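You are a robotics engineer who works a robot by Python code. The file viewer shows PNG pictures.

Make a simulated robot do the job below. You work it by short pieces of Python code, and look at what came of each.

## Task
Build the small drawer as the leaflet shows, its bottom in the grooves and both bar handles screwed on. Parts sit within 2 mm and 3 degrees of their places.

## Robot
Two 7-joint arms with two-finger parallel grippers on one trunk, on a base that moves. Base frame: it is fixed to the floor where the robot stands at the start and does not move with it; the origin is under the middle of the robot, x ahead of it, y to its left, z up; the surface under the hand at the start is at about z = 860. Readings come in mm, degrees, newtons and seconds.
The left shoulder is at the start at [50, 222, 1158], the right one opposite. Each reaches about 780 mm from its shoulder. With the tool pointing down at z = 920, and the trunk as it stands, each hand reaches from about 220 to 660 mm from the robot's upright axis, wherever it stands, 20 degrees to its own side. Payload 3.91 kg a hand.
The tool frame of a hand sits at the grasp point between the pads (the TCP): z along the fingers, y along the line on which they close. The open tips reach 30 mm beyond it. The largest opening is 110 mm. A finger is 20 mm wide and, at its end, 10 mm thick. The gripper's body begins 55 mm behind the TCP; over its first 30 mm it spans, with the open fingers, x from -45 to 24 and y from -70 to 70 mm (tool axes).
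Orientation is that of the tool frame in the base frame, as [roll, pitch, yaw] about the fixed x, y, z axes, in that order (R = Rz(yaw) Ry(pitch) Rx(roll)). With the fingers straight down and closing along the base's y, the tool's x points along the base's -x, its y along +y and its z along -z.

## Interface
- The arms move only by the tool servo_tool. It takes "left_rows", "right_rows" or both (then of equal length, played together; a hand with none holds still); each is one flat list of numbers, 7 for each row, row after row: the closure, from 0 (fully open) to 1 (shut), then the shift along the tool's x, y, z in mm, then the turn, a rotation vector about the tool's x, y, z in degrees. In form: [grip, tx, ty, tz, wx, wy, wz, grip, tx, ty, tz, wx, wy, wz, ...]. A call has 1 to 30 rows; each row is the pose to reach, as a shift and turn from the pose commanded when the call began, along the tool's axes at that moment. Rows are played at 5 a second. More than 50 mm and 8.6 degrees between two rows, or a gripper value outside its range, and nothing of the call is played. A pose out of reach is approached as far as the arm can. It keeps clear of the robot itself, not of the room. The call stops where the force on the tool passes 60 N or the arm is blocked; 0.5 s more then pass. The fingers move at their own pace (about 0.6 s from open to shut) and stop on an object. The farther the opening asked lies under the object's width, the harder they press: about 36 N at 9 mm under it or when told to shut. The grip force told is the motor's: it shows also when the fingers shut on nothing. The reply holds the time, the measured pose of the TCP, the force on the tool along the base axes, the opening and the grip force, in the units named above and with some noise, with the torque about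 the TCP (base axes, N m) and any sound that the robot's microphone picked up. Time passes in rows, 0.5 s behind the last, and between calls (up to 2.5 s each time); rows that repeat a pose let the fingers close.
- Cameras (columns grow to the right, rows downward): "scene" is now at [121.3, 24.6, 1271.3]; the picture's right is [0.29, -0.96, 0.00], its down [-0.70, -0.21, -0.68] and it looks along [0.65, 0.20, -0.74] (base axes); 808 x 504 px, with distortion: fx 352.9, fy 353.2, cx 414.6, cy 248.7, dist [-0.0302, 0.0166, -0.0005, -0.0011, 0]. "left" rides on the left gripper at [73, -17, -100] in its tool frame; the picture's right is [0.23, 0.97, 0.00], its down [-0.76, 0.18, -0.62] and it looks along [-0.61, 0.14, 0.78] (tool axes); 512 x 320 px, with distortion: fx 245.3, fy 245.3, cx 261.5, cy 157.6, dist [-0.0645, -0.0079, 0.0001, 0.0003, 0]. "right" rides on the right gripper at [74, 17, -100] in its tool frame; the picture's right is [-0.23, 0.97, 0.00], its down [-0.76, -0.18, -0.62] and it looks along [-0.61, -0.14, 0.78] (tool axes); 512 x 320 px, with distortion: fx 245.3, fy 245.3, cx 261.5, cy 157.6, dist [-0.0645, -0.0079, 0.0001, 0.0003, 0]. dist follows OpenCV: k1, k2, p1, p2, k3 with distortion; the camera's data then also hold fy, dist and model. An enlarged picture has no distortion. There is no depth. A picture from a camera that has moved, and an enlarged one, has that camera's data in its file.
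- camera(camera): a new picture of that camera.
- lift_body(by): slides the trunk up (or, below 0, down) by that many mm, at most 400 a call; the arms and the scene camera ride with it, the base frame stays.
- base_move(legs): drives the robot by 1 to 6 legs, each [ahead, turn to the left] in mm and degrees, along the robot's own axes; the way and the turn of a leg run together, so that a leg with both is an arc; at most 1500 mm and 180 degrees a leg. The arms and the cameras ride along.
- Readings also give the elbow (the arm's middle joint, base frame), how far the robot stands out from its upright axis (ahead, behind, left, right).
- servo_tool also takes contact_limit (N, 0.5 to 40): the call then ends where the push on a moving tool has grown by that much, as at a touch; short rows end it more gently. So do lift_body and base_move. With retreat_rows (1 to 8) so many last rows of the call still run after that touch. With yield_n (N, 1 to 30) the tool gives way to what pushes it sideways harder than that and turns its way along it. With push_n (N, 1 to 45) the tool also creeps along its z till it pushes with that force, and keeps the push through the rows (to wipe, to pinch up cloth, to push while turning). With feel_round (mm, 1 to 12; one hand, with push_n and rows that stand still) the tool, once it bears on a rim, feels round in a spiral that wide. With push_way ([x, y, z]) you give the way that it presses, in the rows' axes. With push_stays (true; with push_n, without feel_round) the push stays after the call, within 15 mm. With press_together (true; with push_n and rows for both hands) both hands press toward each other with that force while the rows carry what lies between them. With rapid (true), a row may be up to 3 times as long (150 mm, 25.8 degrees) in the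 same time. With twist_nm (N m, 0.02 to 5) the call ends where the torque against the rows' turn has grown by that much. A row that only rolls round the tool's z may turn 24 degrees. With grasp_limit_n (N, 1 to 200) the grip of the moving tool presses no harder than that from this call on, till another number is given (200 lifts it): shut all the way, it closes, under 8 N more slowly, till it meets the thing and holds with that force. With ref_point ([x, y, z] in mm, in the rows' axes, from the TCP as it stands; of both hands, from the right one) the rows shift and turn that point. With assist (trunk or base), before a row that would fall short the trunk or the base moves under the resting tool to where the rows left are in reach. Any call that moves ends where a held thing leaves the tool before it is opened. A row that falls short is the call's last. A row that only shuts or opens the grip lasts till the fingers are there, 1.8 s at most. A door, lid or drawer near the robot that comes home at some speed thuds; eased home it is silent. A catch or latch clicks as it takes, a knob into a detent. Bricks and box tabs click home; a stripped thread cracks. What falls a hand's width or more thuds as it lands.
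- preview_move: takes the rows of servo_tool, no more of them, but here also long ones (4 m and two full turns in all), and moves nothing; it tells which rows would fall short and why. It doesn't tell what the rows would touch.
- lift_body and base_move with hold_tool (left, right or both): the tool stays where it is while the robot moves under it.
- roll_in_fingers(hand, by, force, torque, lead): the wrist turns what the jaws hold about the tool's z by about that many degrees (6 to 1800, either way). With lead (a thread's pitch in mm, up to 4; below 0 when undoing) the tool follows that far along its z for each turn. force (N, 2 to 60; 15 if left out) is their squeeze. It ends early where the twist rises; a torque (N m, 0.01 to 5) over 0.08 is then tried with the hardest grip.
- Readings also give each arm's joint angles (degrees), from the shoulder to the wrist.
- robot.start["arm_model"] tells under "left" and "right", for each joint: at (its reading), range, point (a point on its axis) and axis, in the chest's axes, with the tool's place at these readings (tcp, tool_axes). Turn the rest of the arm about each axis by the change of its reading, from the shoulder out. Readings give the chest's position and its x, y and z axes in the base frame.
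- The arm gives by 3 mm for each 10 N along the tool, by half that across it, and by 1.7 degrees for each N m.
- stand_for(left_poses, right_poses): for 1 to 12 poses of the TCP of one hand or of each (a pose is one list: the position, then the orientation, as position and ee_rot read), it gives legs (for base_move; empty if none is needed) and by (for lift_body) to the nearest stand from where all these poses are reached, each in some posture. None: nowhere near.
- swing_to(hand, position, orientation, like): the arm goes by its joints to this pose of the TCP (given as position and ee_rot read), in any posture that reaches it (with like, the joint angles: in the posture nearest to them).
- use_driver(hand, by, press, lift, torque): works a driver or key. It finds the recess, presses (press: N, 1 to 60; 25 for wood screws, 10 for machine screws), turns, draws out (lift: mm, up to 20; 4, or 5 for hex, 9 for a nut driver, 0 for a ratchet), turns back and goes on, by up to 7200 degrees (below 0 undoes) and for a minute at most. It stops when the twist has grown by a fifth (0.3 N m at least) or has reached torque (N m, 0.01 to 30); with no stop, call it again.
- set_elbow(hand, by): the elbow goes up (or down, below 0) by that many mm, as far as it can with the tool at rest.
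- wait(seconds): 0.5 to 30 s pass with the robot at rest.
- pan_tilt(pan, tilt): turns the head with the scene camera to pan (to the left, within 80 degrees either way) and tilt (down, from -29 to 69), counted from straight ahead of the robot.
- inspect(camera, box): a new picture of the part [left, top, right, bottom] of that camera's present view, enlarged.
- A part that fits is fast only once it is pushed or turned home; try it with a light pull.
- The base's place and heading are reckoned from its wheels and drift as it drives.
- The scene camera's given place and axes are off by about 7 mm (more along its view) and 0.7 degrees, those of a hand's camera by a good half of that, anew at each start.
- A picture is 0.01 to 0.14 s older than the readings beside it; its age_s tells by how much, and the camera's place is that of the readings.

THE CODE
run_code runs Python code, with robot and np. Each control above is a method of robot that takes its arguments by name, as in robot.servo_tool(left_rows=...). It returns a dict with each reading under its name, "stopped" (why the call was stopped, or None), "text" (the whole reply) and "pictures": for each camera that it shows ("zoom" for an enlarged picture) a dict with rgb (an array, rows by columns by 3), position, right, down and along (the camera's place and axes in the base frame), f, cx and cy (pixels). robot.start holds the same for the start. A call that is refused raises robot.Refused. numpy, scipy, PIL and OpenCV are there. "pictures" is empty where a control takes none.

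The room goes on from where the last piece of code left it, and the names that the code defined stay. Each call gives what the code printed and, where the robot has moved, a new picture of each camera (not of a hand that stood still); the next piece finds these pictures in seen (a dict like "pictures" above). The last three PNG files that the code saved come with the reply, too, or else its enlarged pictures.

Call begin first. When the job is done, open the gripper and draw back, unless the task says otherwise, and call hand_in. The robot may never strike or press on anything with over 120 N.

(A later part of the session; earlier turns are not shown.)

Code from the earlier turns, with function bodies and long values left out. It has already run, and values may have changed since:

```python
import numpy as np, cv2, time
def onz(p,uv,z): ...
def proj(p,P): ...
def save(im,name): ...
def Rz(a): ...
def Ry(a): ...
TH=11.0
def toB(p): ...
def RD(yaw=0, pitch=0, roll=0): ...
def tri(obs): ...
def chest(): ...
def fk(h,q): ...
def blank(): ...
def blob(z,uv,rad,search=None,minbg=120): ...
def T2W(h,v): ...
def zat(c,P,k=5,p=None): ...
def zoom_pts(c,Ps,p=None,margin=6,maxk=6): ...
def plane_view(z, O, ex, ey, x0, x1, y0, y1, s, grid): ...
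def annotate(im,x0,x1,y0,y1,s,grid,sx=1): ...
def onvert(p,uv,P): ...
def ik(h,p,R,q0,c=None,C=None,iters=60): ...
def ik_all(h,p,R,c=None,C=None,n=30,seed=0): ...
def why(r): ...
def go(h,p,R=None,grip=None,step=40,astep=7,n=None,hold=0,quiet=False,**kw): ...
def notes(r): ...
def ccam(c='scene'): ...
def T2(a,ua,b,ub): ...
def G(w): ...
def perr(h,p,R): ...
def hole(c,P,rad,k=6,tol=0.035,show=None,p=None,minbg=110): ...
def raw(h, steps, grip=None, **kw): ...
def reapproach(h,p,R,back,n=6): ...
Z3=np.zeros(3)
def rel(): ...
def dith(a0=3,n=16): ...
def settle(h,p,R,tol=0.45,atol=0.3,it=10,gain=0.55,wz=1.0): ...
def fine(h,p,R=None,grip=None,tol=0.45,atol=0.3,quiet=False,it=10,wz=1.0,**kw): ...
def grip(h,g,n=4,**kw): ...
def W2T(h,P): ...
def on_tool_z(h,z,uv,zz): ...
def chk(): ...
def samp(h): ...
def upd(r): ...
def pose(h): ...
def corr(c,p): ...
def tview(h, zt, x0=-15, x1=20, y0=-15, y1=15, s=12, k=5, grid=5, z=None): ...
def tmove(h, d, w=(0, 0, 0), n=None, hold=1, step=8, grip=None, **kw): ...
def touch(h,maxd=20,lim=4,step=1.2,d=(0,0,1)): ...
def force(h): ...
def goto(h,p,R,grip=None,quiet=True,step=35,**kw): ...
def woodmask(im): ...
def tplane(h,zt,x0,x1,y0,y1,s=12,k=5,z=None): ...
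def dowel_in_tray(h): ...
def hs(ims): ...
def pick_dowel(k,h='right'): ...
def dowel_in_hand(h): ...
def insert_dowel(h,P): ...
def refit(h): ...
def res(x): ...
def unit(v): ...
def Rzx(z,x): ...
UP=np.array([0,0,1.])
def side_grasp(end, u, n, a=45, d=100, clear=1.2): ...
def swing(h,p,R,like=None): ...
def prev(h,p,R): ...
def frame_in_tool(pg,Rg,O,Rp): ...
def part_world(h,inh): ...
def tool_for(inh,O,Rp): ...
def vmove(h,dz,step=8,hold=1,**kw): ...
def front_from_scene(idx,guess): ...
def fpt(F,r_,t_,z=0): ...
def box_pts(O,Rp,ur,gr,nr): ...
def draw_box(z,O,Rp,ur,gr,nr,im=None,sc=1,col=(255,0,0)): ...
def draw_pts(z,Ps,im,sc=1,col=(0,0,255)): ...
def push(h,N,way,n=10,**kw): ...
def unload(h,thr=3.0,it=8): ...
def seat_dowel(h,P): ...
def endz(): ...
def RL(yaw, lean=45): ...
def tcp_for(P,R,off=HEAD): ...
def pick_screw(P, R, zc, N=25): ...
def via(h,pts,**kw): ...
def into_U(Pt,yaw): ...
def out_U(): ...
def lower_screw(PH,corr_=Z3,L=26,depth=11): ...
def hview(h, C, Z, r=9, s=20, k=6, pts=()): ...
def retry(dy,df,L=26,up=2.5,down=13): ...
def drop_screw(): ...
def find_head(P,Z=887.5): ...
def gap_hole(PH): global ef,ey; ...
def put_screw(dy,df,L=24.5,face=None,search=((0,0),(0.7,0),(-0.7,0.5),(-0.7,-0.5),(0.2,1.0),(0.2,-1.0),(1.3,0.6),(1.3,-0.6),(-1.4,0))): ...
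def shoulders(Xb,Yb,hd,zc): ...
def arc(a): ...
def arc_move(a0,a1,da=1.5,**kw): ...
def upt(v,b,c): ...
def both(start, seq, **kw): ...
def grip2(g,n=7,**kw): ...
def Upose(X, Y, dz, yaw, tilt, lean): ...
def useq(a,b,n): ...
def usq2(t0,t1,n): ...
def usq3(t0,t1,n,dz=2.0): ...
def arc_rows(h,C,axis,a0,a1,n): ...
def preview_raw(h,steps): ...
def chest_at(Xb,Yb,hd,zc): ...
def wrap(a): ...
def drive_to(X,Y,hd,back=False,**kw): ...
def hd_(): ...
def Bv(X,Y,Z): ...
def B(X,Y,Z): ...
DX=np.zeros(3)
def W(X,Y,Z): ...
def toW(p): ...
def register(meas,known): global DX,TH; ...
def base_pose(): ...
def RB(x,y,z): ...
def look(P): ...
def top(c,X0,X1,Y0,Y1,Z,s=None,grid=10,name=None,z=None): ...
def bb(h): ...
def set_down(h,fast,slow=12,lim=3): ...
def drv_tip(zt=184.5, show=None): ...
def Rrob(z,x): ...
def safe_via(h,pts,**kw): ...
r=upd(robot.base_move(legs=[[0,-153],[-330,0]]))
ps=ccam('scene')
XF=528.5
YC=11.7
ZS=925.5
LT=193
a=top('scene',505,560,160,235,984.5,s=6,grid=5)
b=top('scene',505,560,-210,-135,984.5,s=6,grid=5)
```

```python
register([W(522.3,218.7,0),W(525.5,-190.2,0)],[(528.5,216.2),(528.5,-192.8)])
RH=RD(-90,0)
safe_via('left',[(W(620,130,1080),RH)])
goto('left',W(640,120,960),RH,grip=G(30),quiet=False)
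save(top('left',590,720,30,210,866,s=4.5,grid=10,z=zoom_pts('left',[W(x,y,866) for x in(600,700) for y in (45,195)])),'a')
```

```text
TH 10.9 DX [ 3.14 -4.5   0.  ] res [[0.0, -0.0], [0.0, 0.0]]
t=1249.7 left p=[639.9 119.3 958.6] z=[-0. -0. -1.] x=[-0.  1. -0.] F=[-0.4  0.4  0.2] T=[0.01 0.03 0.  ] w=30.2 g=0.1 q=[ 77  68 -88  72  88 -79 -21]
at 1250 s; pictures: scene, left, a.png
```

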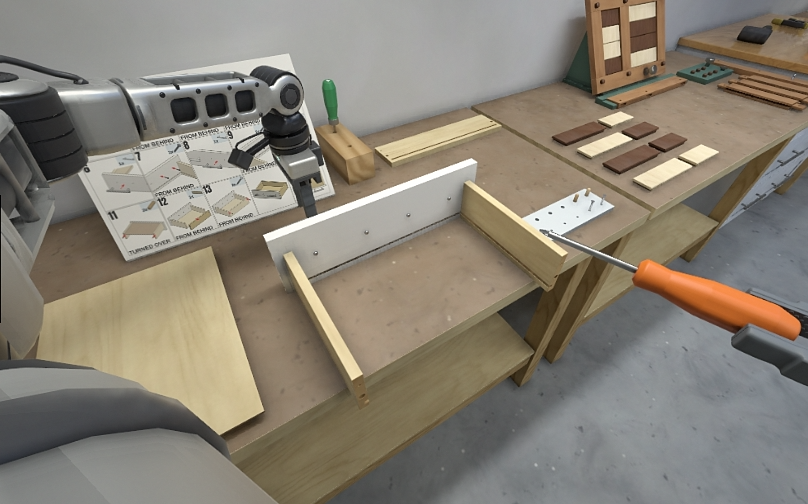

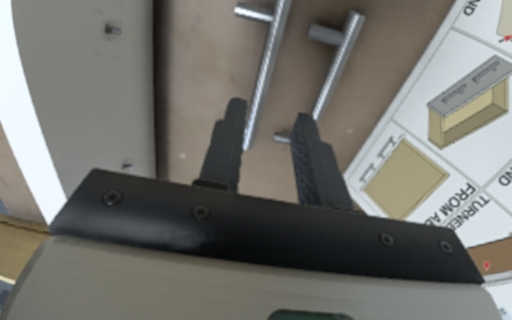

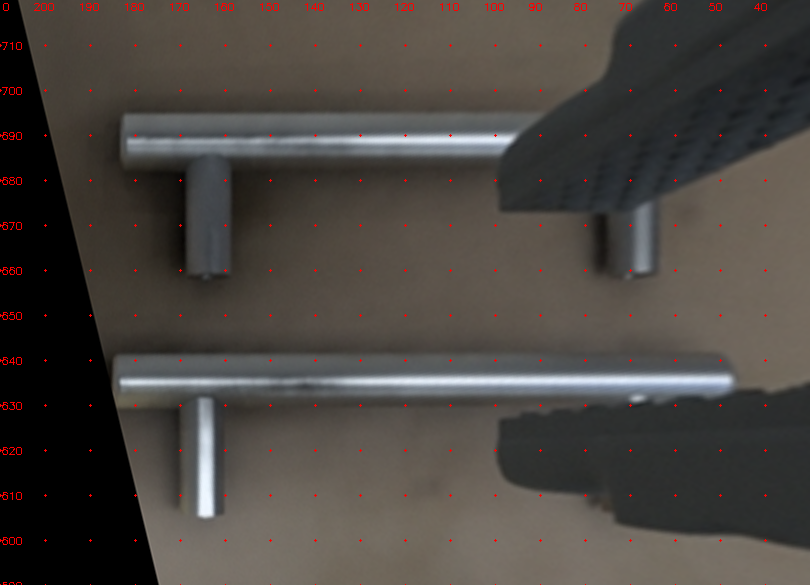

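```python
def pick_handle(X,Y):
    goto('left',W(X,Y,915),RH,step=12)
    r=vmove('left',-30,step=1.0,hold=0,contact_limit=4); vmove('left',1.0); bb('left')
    grip('left',1,n=7); bb('left')
    pg,Rg=pose('left'); O=pg.copy(); O[2]=866; O=W(toW(O)[0],Y,866)
    inh=frame_in_tool(pg,Rg,O,Rz(TH)@Ry(-1.9)); print('handle in tool',inh[0])
    vmove('left',55,step=8); return inh
INH=pick_handle(635.4,117)
def handle_to(yc,gap,dz=0,dy=0,**kw):
    pw,Rw=tool_for(INH,W(XF+18+30+gap,yc+dy,ZS+dz),Rz(TH)); return goto('left',pw,Rw,**kw)
handle_to(YC+92,11,step=10,quiet=False)
def post_views(yc,s=9):
    ims=[]
    for y in (yc+48,yc-48):
        z=zat('left',W(XF+24,y,ZS),5); ims.append(top('left',XF+12,XF+50,y-16,y+16,ZS,s=s,grid=5,z=z))
    return hs(ims)
save(post_views(YC+92,12),'a')
```

```text
! stopped in row 29 (left hand): the force on the tool changed by as much as was asked; the commanded pose now lies on the row's line, as far along as the tool got
t=1257.7 left p=[636.1 118.  892. ] z=[-0. -0. -1.] x=[-0.  1. -0.] F=[0.4 0.4 0.5] T=[-0.05 -0.03  0.  ] w=30.2 g=0.0 q=[ 69  64 -88  67  88 -70 -22]
t=1259.5 left p=[636.2 118.  892. ] z=[-0. -0. -1.] x=[-0.  1. -0.] F=[-0.1  0.  -0.3] T=[-0.   -0.02  0.03] w=10.4 g=35.7 q=[ 69  64 -88  67  88 -70 -22]
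handle in tool [-0.9   0.02 26.01]
t=1263.9 left p=[587.4 105.1 951.6] z=[-0.03 -0.   -1.  ] x=[-0.  1. -0.] F=[-0.1 -0.3 -1.5] T=[ 0.01 -0.04  0.  ] w=10.4 g=36.1 q=[ 73  68 -85  82  87 -79 -12]
at 1264 s; pictures: scene, left, a.png
```

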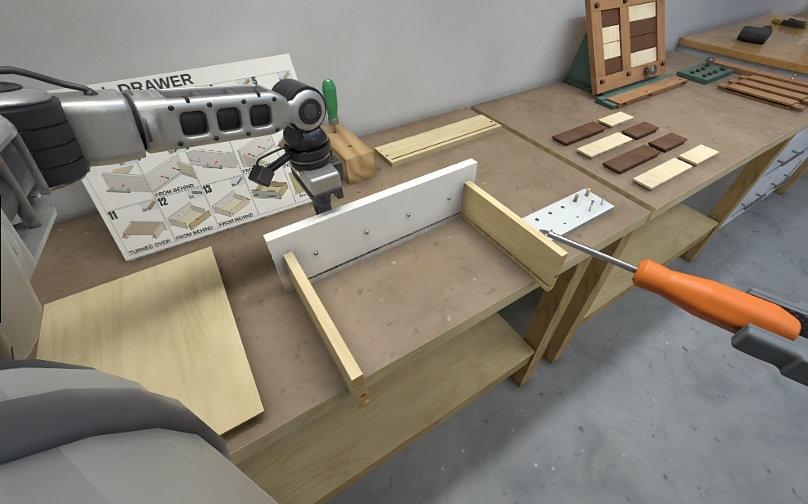

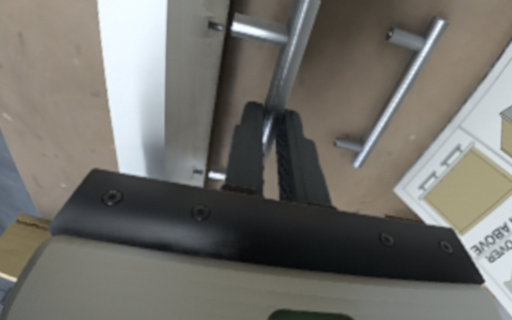

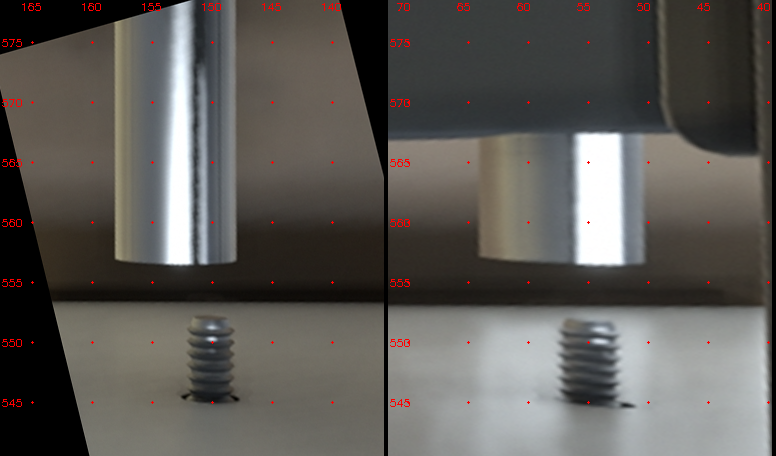

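```python
raw('left',[(B(-1,-3.1,-0.7),Z3),(B(-2,-3.1,-0.7),Z3),(B(-3.5,-3.1,-0.7),Z3),(B(-3.5,-3.1,-0.7),Z3)])
def post_views(yc,s=14,x0=14,x1=36):
    ims=[]
    for y in (yc+48,yc-48):
        z=zat('left',W(XF+24,y,ZS),6); ims.append(top('left',XF+x0,XF+x1,y-13,y+13,ZS,s=s,grid=2,z=z))
    return hs(ims)
save(post_views(YC+91),'a'); bb('left')
```

```text
t=1264.9 left p=[585.  102.2 951. ] z=[-0.03 -0.   -1.  ] x=[-0.  1. -0.] F=[-0.4 -0.3 -1.9] T=[0.01 0.01 0.02] w=10.4 g=35.8 q=[ 73  67 -85  82  87 -79 -11]
at 1265 s; pictures: scene, left, a.png
```

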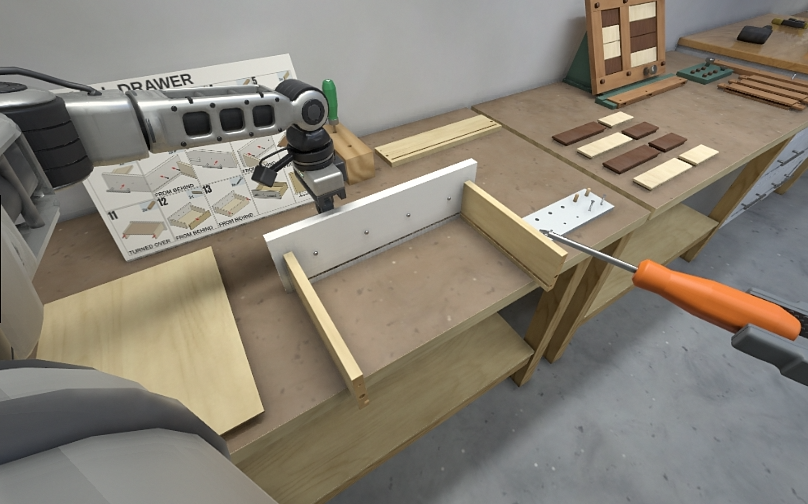

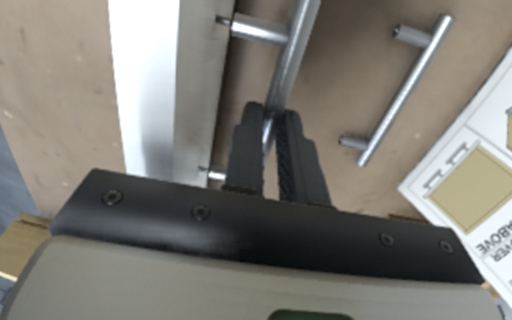

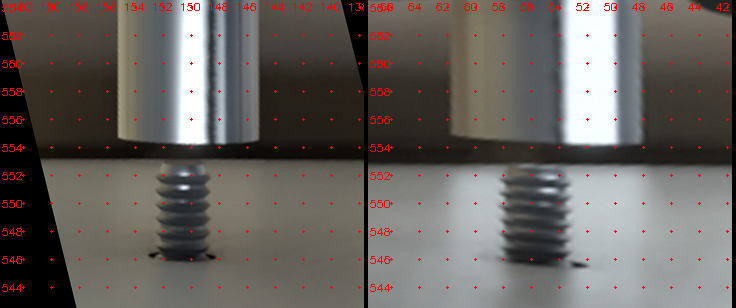

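```python
print(base_pose(), TH, DX)
for h in ['left','right']:
    p,R=pose(h); print(h, toW(p).round(1), np.round(R,3))
blank()
```

```text
(np.float64(3.0329498089883544), np.float64(325.8083771052142), np.float64(-64.20080108120698)) 10.900801081206984 [ 3.14 -4.5   0.  ]
left [585.  102.2 951. ] [[-0.19  0.98 -0.03]
 [ 0.98  0.19 -0.01]
 [-0.   -0.03 -1.  ]]
right [  52.3  -58.3 1124.3] [[-0.    0.52  0.86]
 [ 0.   -0.86  0.52]
 [ 1.    0.    0.  ]]
at 1265 s; pictures: none, as the robot has not moved
```

```python
raw('left',[(B(0,0.4,0),Z3)]*3)
bb('left')
im=post_views(YC+92); save(im,'a.png')
```

```text
t=1265.6 left p=[585.2 102.3 950.8] z=[-0.03 -0.   -1.  ] x=[-0.  1. -0.] F=[ 0.  -0.3 -1.4] T=[-0.01 -0.04 -0.03] w=10.4 g=36.0 q=[ 73  67 -85  82  87 -79 -11]
at 1266 s; pictures: scene, a.png.png
```

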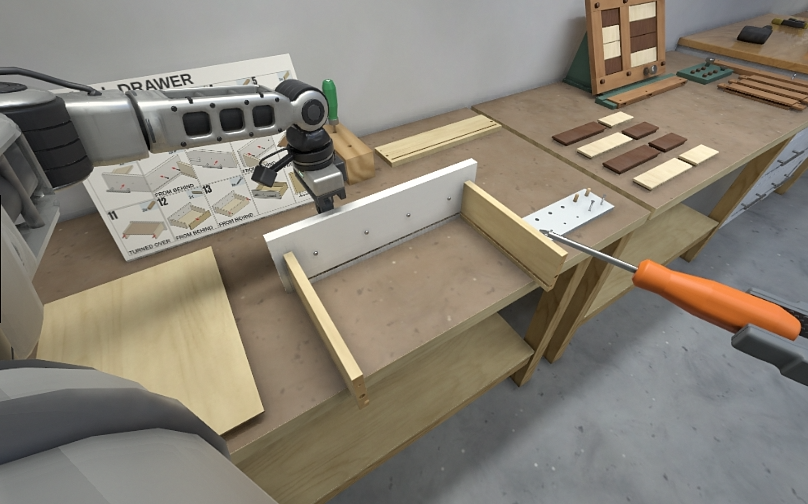

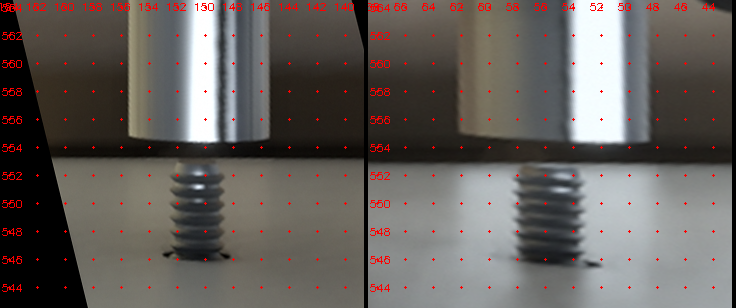

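```python
for i in range(3):
    r=raw('left',[(B(-0.7*k,0,0),Z3) for k in (1,2,3,3)]); bb('left')
im=post_views(YC+92); 
z=zat('scene',W(XF,YC+92,ZS),6)
save(im,'a.png'); save(z['rgb'],'b.png')
```

```text
t=1266.6 left p=[582.9 103.  950.7] z=[-0.03 -0.   -1.  ] x=[-0.  1. -0.] F=[ 0.6 -0.2 -0.6] T=[ 0.05 -0.03  0.  ] w=10.4 g=36.1 q=[ 73  67 -85  83  87 -79 -10]
t=1267.7 left p=[579.6 102.6 950.6] z=[-0.03 -0.   -1.  ] x=[-0.  1. -0.] F=[-0.1 -0.4 -1.5] T=[-0.01 -0.02  0.01] w=10.4 g=35.9 q=[ 73  68 -85  83  86 -79 -10]
t=1269.1 left p=[577.9 103.  950.7] z=[-0.03 -0.   -1.  ] x=[ 0.  1. -0.] F=[ 0.2 -0.1 -0.1] T=[-0.03 -0.    0.04] w=10.4 g=35.5 q=[ 73  68 -85  84  86 -79  -9]
at 1269 s; pictures: scene, left, a.png.png, b.png.png
```

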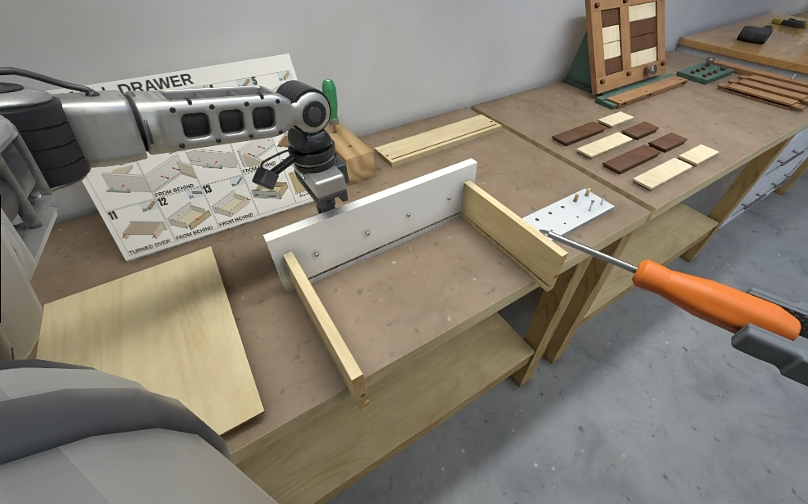

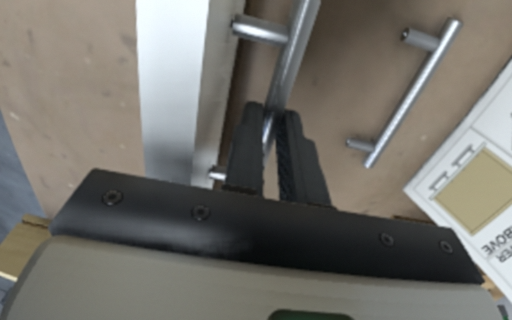

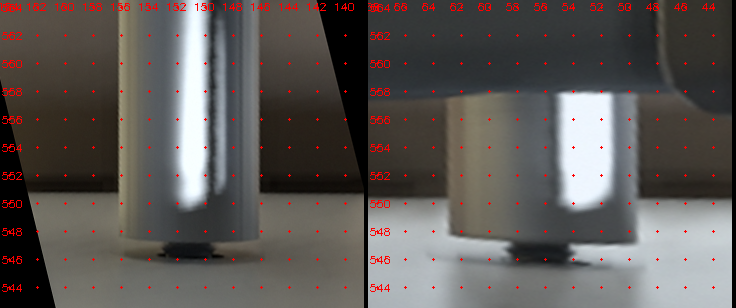

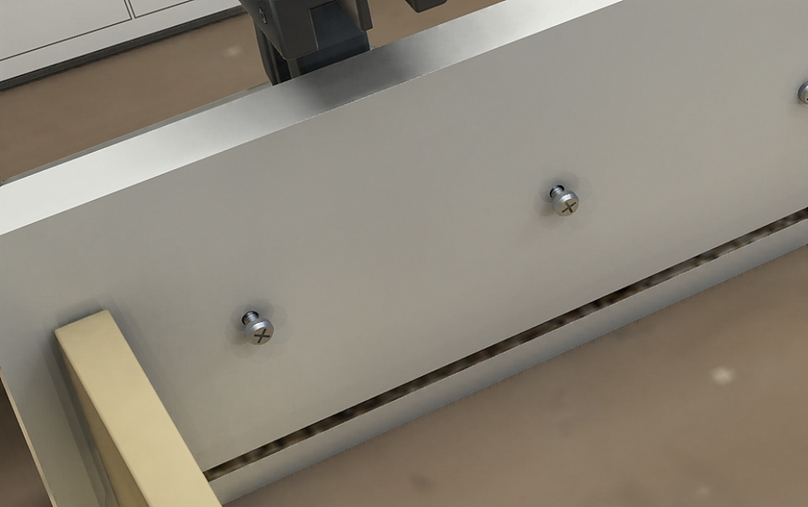

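```python
TIP=np.array([0.8,-0.5,193.0])
RDRV=Rzx(B(1,0,0),UP)
def tcp_for_tip(P,R): return P-R@TIP
def tip_now(): 
    p,R=pose('right'); return p+R@TIP
print(toB(RDRV[:,0]),toB(RDRV[:,2]))
ok=safe_via('right',[(tcp_for_tip(W(400,55.5,1050),RDRV),RDRV),(tcp_for_tip(W(450,55.5,ZS+5),RDRV),RDRV)])
if ok:
    goto('right',tcp_for_tip(W(495,55.5,ZS),RDRV),RDRV,step=15); bb('right'); print(toW(tip_now()))
blank()
```

```text
[0. 0. 1.] [1. 0. 0.]
t=1275.3 right p=[302.1  54.6 925.4] z=[1.   0.01 0.01] x=[-0.01  0.    1.  ] F=[-0.3  1.  -0.4] T=[0.02 0.08 0.  ] w=30.6 g=36.2 q=[  20   13  -66   90   -2    4 -154]
[495.08  56.34 927.24]
at 1275 s; pictures: scene, right
```

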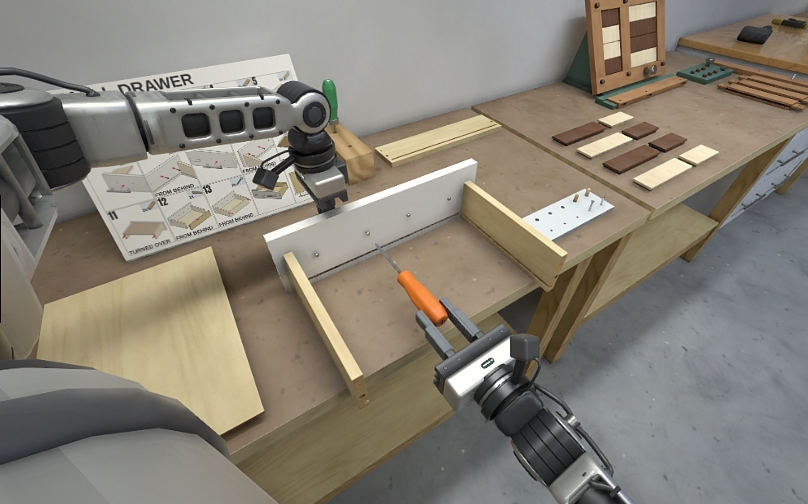

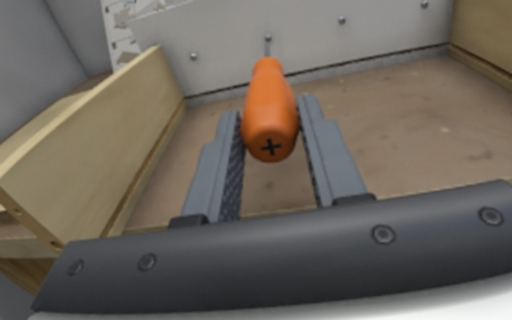

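```python
goto('right',tcp_for_tip(W(512,55.5,ZS),RDRV),RDRV,step=8); bb('right'); print(toW(tip_now()))
def two(P,k=(6,6)):
    za=zat('scene',P,k[0]); zb=zat('right',P,k[1]); return za,zb
za,zb=two(W(517,55.5,ZS))
print(za['rgb'].shape,zb['rgb'].shape,proj(za,tip_now()),proj(zb,tip_now()))
save(za['rgb'],'a.png'); save(zb['rgb'],'b.png')
```

```text
t=1277.0 right p=[318.6  54.5 924.5] z=[ 1. -0.  0.] x=[-0.  0.  1.] F=[-0.1  0.2 -1.1] T=[-0.03  0.06  0.  ] w=30.6 g=36.5 q=[  20   10  -66   87   -3    3 -154]
[511.57  54.83 925.36]
(507, 808, 3) (320, 512, 3) [423.3  266.84] [264.65 171.13]
at 1277 s; pictures: scene, right, a.png.png, b.png.png
```

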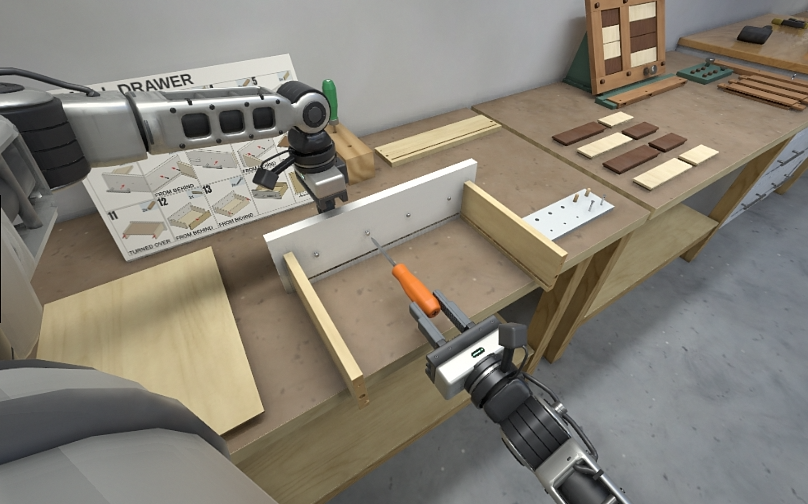

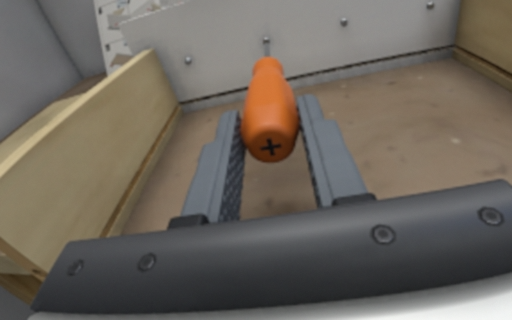

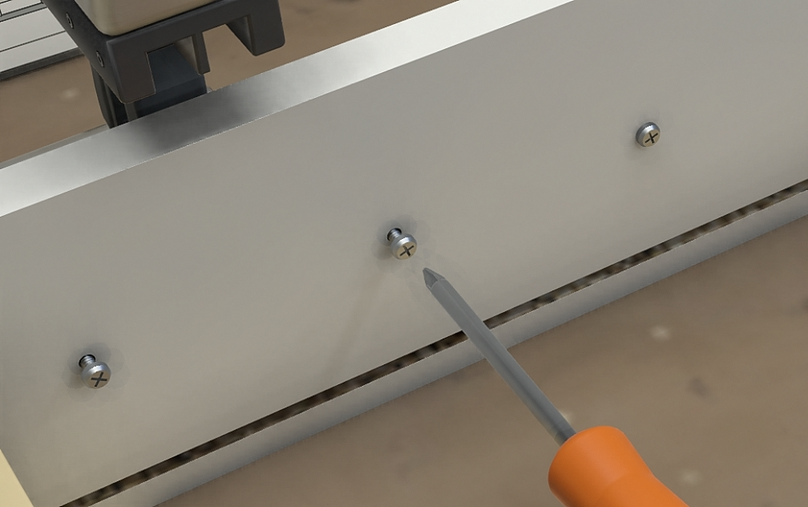

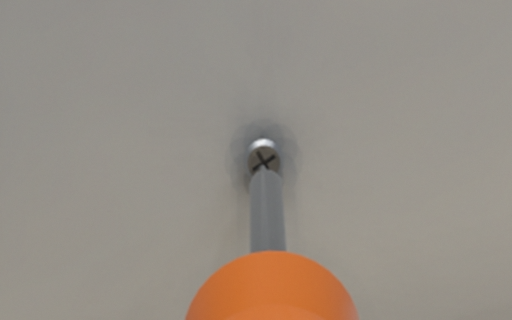

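```python
hd=tri([(za,(406.5,250)),(zb,(263.8,160.5))]); tp=tri([(za,(425,268.5)),(zb,(264.5,167))])
print('head',toW(hd).round(1),'tip',toW(tp).round(1),'diff',toB(hd-tp))
print('scene cam',toW(za['position']),'hand cam',toW(zb['position']))
def crop(z,P,r=60,sc=4):
    u=proj(z,P); x,y=int(round(u[0])),int(round(u[1])); im=np.pad(z['rgb'],((r,r),(r,r),(0,0)))[y:y+2*r,x:x+2*r]
    im=cv2.resize(im,None,fx=sc,fy=sc,interpolation=cv2.INTER_CUBIC)
    for k in range(-(r//10)*10,r+1,10):
        xx=((x+k)//10)*10; yy=((y+k)//10)*10
        px=int((xx-(x-r)+.5)*sc); py=int((yy-(y-r)+.5)*sc)
        cv2.line(im,(px,0),(px,8),(255,0,0),1); cv2.putText(im,str(xx),(px-10,20),0,0.33,(255,0,0),1)
        cv2.line(im,(0,py),(8,py),(255,0,0),1); cv2.putText(im,str(yy),(10,py+3),0,0.33,(255,0,0),1)
    return im
save(hs([crop(za,hd,40,6),crop(zb,hd,40,6)]),'a.png')
```

```text
head [521.3  55.1 924.9] tip [509.9  54.9 926.3] diff [11.33  0.24 -1.41]
scene cam [  91.77  241.77 1343.36] hand cam [228.64  42.64 992.69]
at 1277 s; pictures: a.png.png
```

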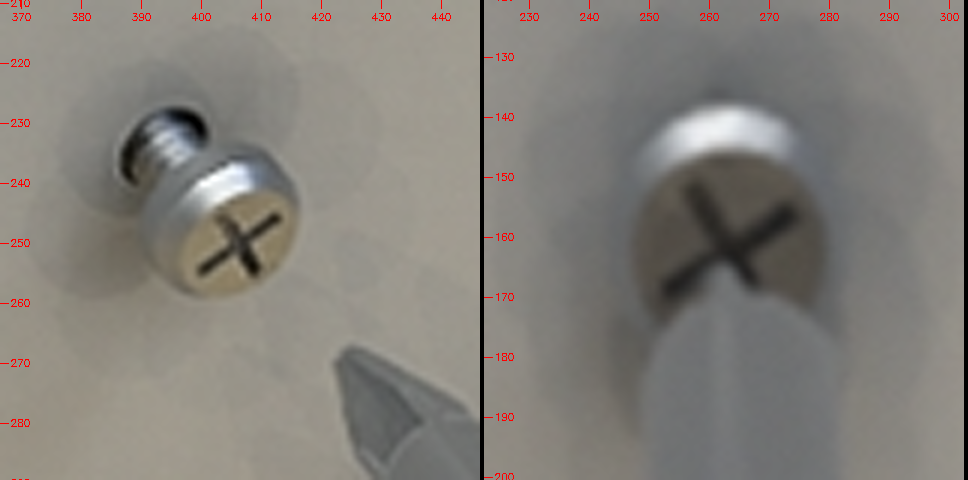

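```python
raw('right',[(B(2.5,0.1,-0.8),Z3)]+[(B(5.5,0.2,-1.5),Z3)]*2); print(toW(tip_now()))
def drive(by,press,torque=None,lift=4):
    kw={} if torque is None else {'torque':torque}
    r=upd(robot.use_driver(hand='right',by=by,press=press,lift=lift,**kw)); notes(r); print('stopped',r['stopped']); bb('right'); bb('left'); print('tip',toW(tip_now()).round(1)); return r
r=drive(900,5)
za,zb=two(W(521,55,ZS)); im=post_views(YC+92)
save(za['rgb'],'a.png'); save(im,'b.png')
```

```text
[517.21  54.71 924.37]
   ! turned: 765.0
stopped None
t=1334.7 right p=[332.1  55.5 926.2] z=[ 1.   -0.01 -0.01] x=[0.01 0.14 0.99] F=[ 1.   0.4 -1.6] T=[-0.    0.03 -0.02] w=30.6 g=35.6 q=[ 32  11 -80  85  85  11 121]
t=1334.7 left p=[577.7 102.8 950.4] z=[-0.03 -0.   -1.  ] x=[ 0.  1. -0.] F=[-0.6 -0.5 -1.6] T=[ 0.01 -0.01 -0.01] w=10.4 g=36.0 q=[ 73  68 -85  84  86 -79 -10]
tip [525.1  55.1 924.2]
at 1335 s; pictures: scene, right, a.png.png, b.png.png
```

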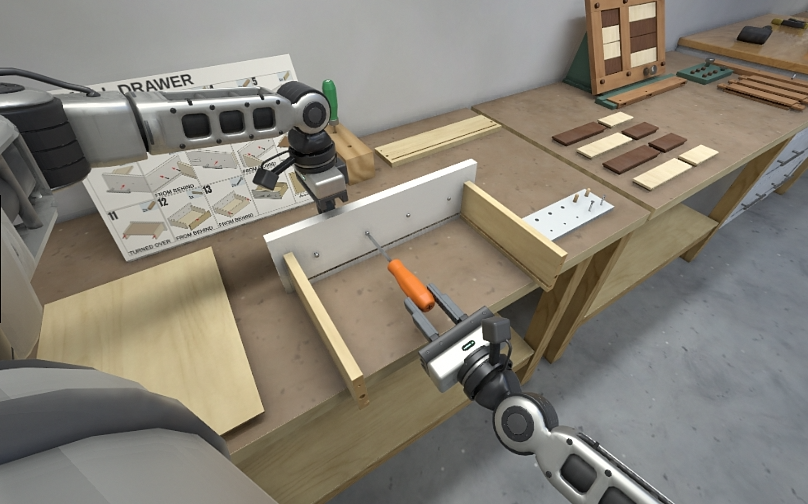

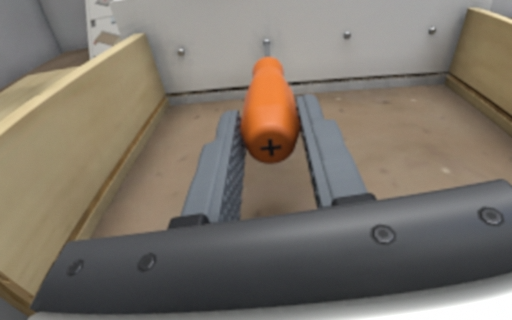

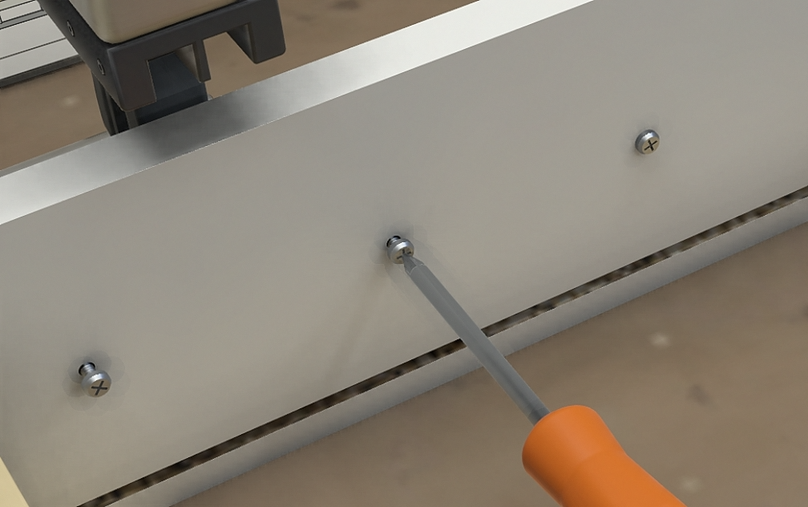

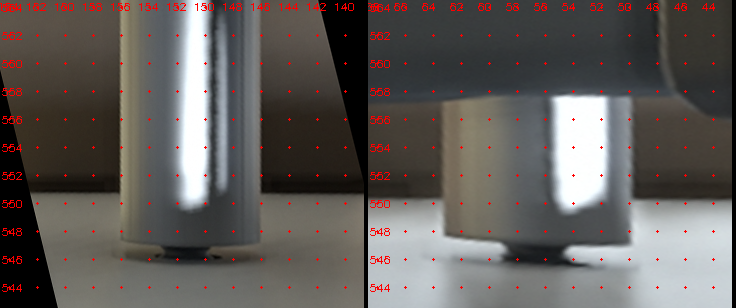

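```python
def RDR(yaw=0,roll=0): return Rzx(B(np.cos(np.radians(yaw)),np.sin(np.radians(yaw)),0),UP)@Rz(roll)
tmove('right',(0,0,-25),step=10)
R=RDR(3)
ok=safe_via('right',[(tcp_for_tip(W(500,148,ZS),R),R)])
goto('right',tcp_for_tip(W(511,150.5,ZS-1),R),R,step=8); bb('right'); print(toW(tip_now()))
za,zb=two(W(517,151,ZS))
P=W(517,151,ZS); save(hs([crop(za,P,40,6),crop(zb,P,40,6)]),'a.png')
```

```text
t=1337.7 right p=[318.9 140.3 923.9] z=[ 1.    0.05 -0.  ] x=[0. 0. 1.] F=[ 0.6 -0.1 -0.7] T=[-0.    0.03 -0.01] w=30.6 g=35.9 q=[ 22   9 -80  91  97  11 106]
[511.68 150.11 924.29]
at 1338 s; pictures: scene, right, a.png.png
```

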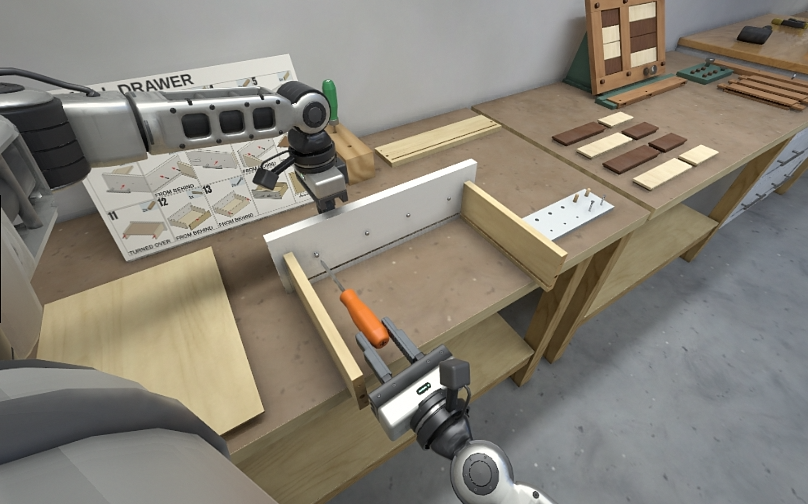

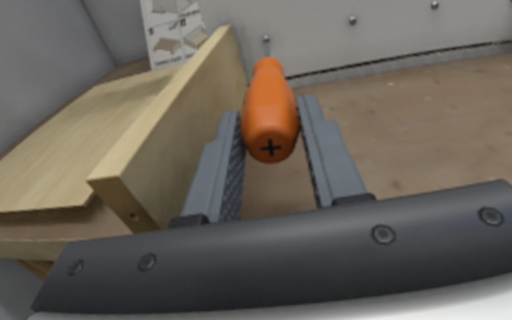

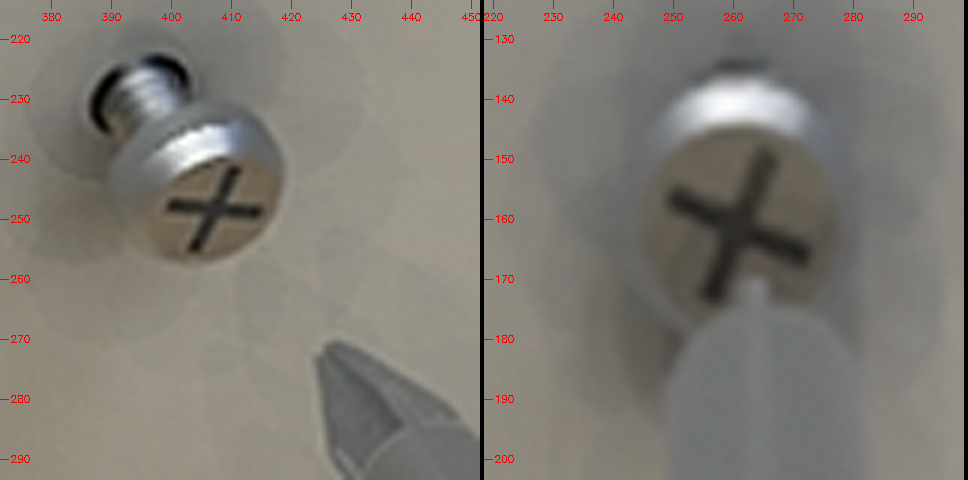

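```python
def aim(a_head,b_head,a_tip,b_tip,gap=5.5,do=True):
    hd=tri([(za,a_head),(zb,b_head)]); tp=tri([(za,a_tip),(zb,b_tip)]); z=pose('right')[1][:,2]
    d=hd-gap*z-tp
    print('head',toW(hd).round(1),'tip',toW(tp).round(1),'move',toB(d),'tip in tool',W2T('right',tp).round(1))
    if do and np.linalg.norm(d)<12: raw('right',[(d/2,Z3),(d,Z3),(d,Z3)])
    return hd,tp
hd,tp=aim((407.2,248.2),(260.8,161),(426,271.7),(263.5,171.5))
r=drive(2400,5)
za,zb=two(W(521,151,ZS)); im=post_views(YC+92)
save(za['rgb'],'a.png'); save(im,'b.png')
```

```text
head [520.4 151.  925.1] tip [508.5 150.1 925.9] move [ 6.37  0.67 -0.74] tip in tool [  2.4  -0.6 189.8]
   ! turned: 902.0
stopped None
t=1402.7 right p=[332.4 143.1 926.4] z=[ 1.    0.05 -0.01] x=[ 0.05 -0.93 -0.37] F=[ 0.3 -0.5 -1.4] T=[ 0.02  0.11 -0.07] w=30.5 g=35.8 q=[ 12   4 -68  89 164   1 141]
t=1402.7 left p=[577.9 103.1 950.3] z=[-0.03 -0.   -1.  ] x=[ 0.  1. -0.] F=[-0.2  0.  -1.1] T=[ 0.01 -0.02 -0.03] w=10.4 g=35.8 q=[ 73  68 -85  84  86 -79 -10]
tip [525.2 152.1 925.3]
at 1403 s; pictures: scene, right, a.png.png, b.png.png
```

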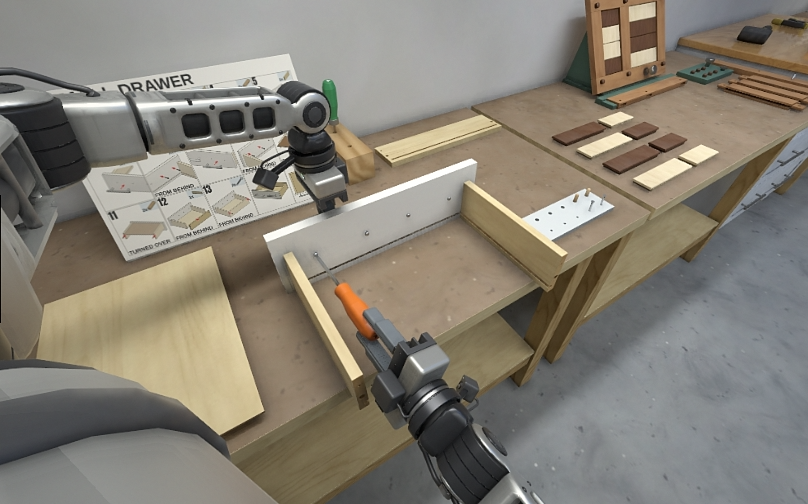

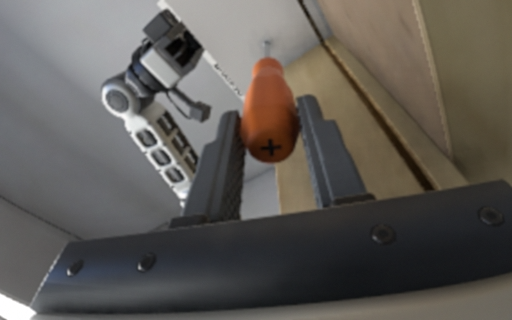

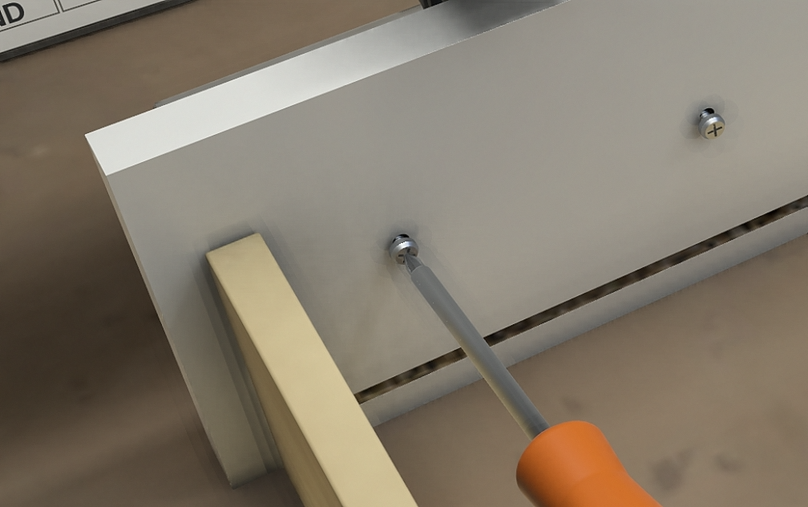

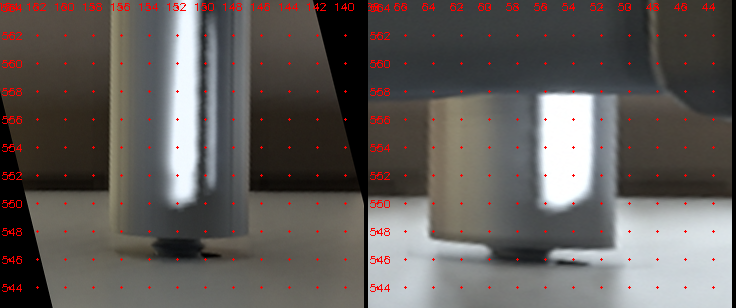

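```python
raw('left',[(B(-0.3,-0.5,0),Z3)]*2)
r=drive(2400,6)
za,zb=two(W(521,151,ZS)); im=post_views(YC+92)
save(za['rgb'],'a.png'); save(im,'b.png')
```

```text
! turned: 707.0
stopped None
t=1448.5 right p=[333.5 140.5 927.2] z=[ 1.    0.06 -0.01] x=[ 0.05 -0.97 -0.25] F=[ 0.1 -0.1 -1. ] T=[-0.04  0.12 -0.14] w=29.6 g=36.4 q=[ 14   4 -69  89 163   2 136]
t=1448.5 left p=[577.7 102.6 949.4] z=[-0.03 -0.   -1.  ] x=[ 0.  1. -0.] F=[ 0.4  0.2 -1.5] T=[ 0.03 -0.05 -0.02] w=10.4 g=36.5 q=[ 73  68 -85  84  86 -79  -9]
tip [526.2 151.2 924.7]
at 1449 s; pictures: scene, right, a.png.png, b.png.png
```

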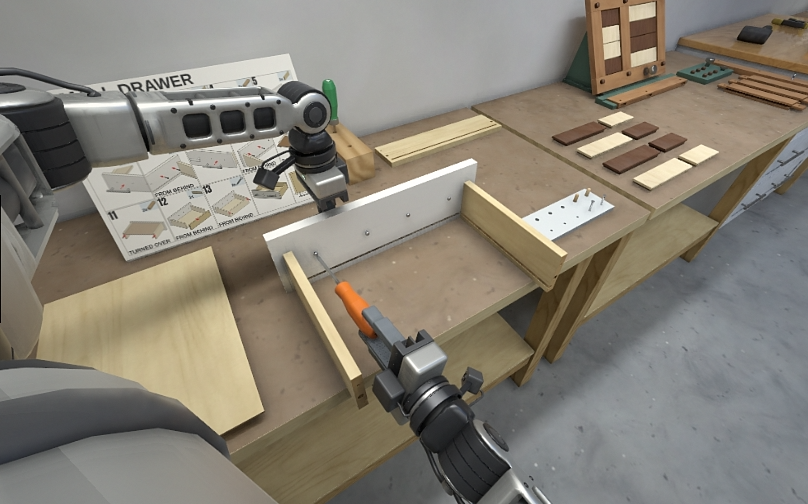

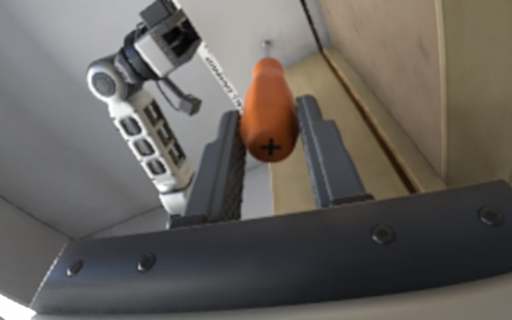

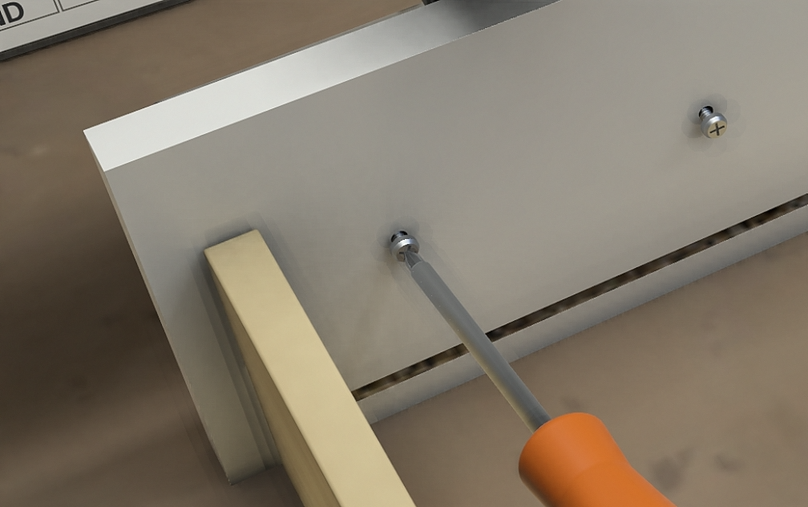

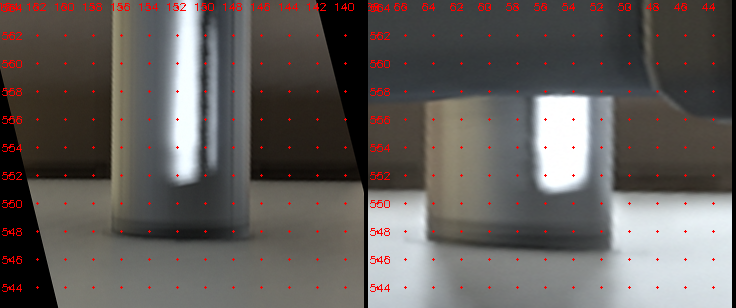

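```python
print(r['text']); print(r.keys())
z=zat('scene',W(290,175,930),5); save(z['rgb'],'a.png')
z=zat('right',W(521,151,ZS),6); save(z['rgb'],'b.png')
```

```text
t: 1448.5
left_position: [552.0, 205.6, 949.2]
left_ee_rot: [-178.3, 0.1, 100.9]
left_force: [0.3, 0.3, -1.5]
left_torque: [0.04, -0.04, -0.02]
left_gripper_width: 10.4
left_grasp_force: 36.5
left_joint angles: [73.0, 67.5, -84.8, 83.9, 86.4, -79.1, -9.3]
left_elbow: [440.3, 463.5, 1196.5]
right_position: [304.3, 197.3, 927.9]
right_ee_rot: [-90.8, 14.8, -75.8]
right_force: [0.1, -0.1, -1.0]
right_torque: [-0.06, 0.11, -0.14]
right_gripper_width: 29.6
right_grasp_force: 36.4
right_joint angles: [13.9, 3.9, -69.1, 89.4, 163.1, 1.8, 136.0]
right_elbow: [-159.5, 80.8, 947.1]
trunk travel left (down, up): [-476.0, 7.0]
robot x, y, heading: [-55.5, 316.0, -53.3]
stands out: [500.0, 293.0, 547.0, 293.0]
chest position: [-56.3, 315.5, 1233.6]
chest axes: [[0.5959, -0.8031, -0.0001], [0.8031, 0.5959, -0.0001], [0.0002, 0.0, 1.0]]
head pan, tilt: [31.9, 44.3]
stops so far: 1, the hardest at 87 N
turned: 707.0
dict_keys(['stopped', 'text', 't', 'left_position', 'left_ee_rot', 'left_force', 'left_torque', 'left_gripper_width', 'left_grasp_force', 'left_joint angles', 'left_elbow', 'right_position', 'right_ee_rot', 'right_force', 'right_torque', 'right_gripper_width', 'right_grasp_force', 'right_joint angles', 'right_elbow', 'trunk travel left (down, up)', 'robot x, y, heading', 'stands out', 'chest position', 'chest axes', 'head pan, tilt', 'stops so far', 'turned', 'pictures'])
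at 1449 s; pictures: a.png.png, b.png.png
```

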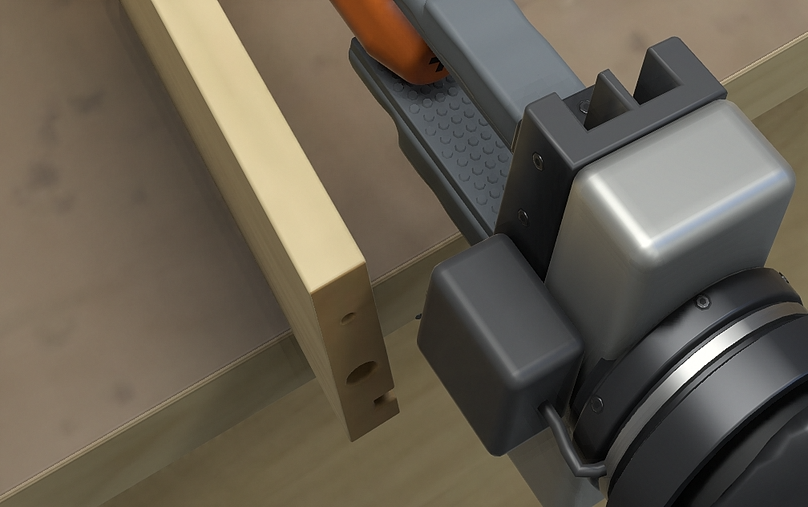

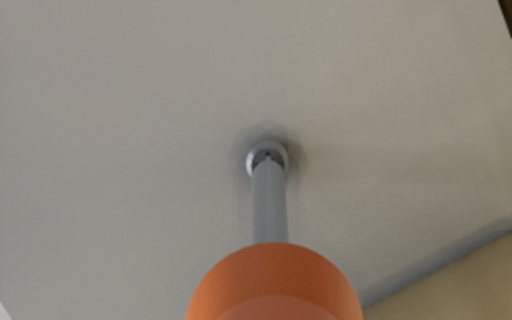

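```python
tmove('right',(0,0,-14),step=7)
R=RDR(3)
goto('right',tcp_for_tip(W(513,151,ZS+10),R),R,step=8); bb('right')
r=touch('right',22,lim=2,step=0.8); print(r['stopped']); bb('right'); print(toW(tip_now()))
za,zb=two(W(528,151,ZS+10)); z=zat('scene',W(285,185,935),6)
P=W(528,151,ZS+6); save(hs([crop(za,P,50,5),crop(zb,P,50,5)]),'a.png'); save(z['rgb'],'b.png')
```

```text
t=1453.0 right p=[321.  140.1 935.6] z=[ 1.    0.05 -0.  ] x=[0. 0. 1.] F=[ 0.1 -0.2 -1. ] T=[-0.    0.08 -0.03] w=29.6 g=36.3 q=[ 25   9 -82  94 109  13  96]
   ! stopped in row 24 (right hand): the force on the tool changed by as much as was asked; the commanded pose now lies on the row's line, as far along as the tool got
stopped in row 24 (right hand): the force on the tool changed by as much as was asked; the commanded pose now lies on the row's line, as far along as the tool got
t=1458.3 right p=[338.2 142.2 936.1] z=[ 1.    0.05 -0.  ] x=[0. 0. 1.] F=[-0.7  0.2 -0.7] T=[-0.02  0.11  0.03] w=29.6 g=35.9 q=[ 25   6 -81  90 108  12  97]
[530.89 152.33 936.17]
at 1458 s; pictures: scene, right, a.png.png, b.png.png
```

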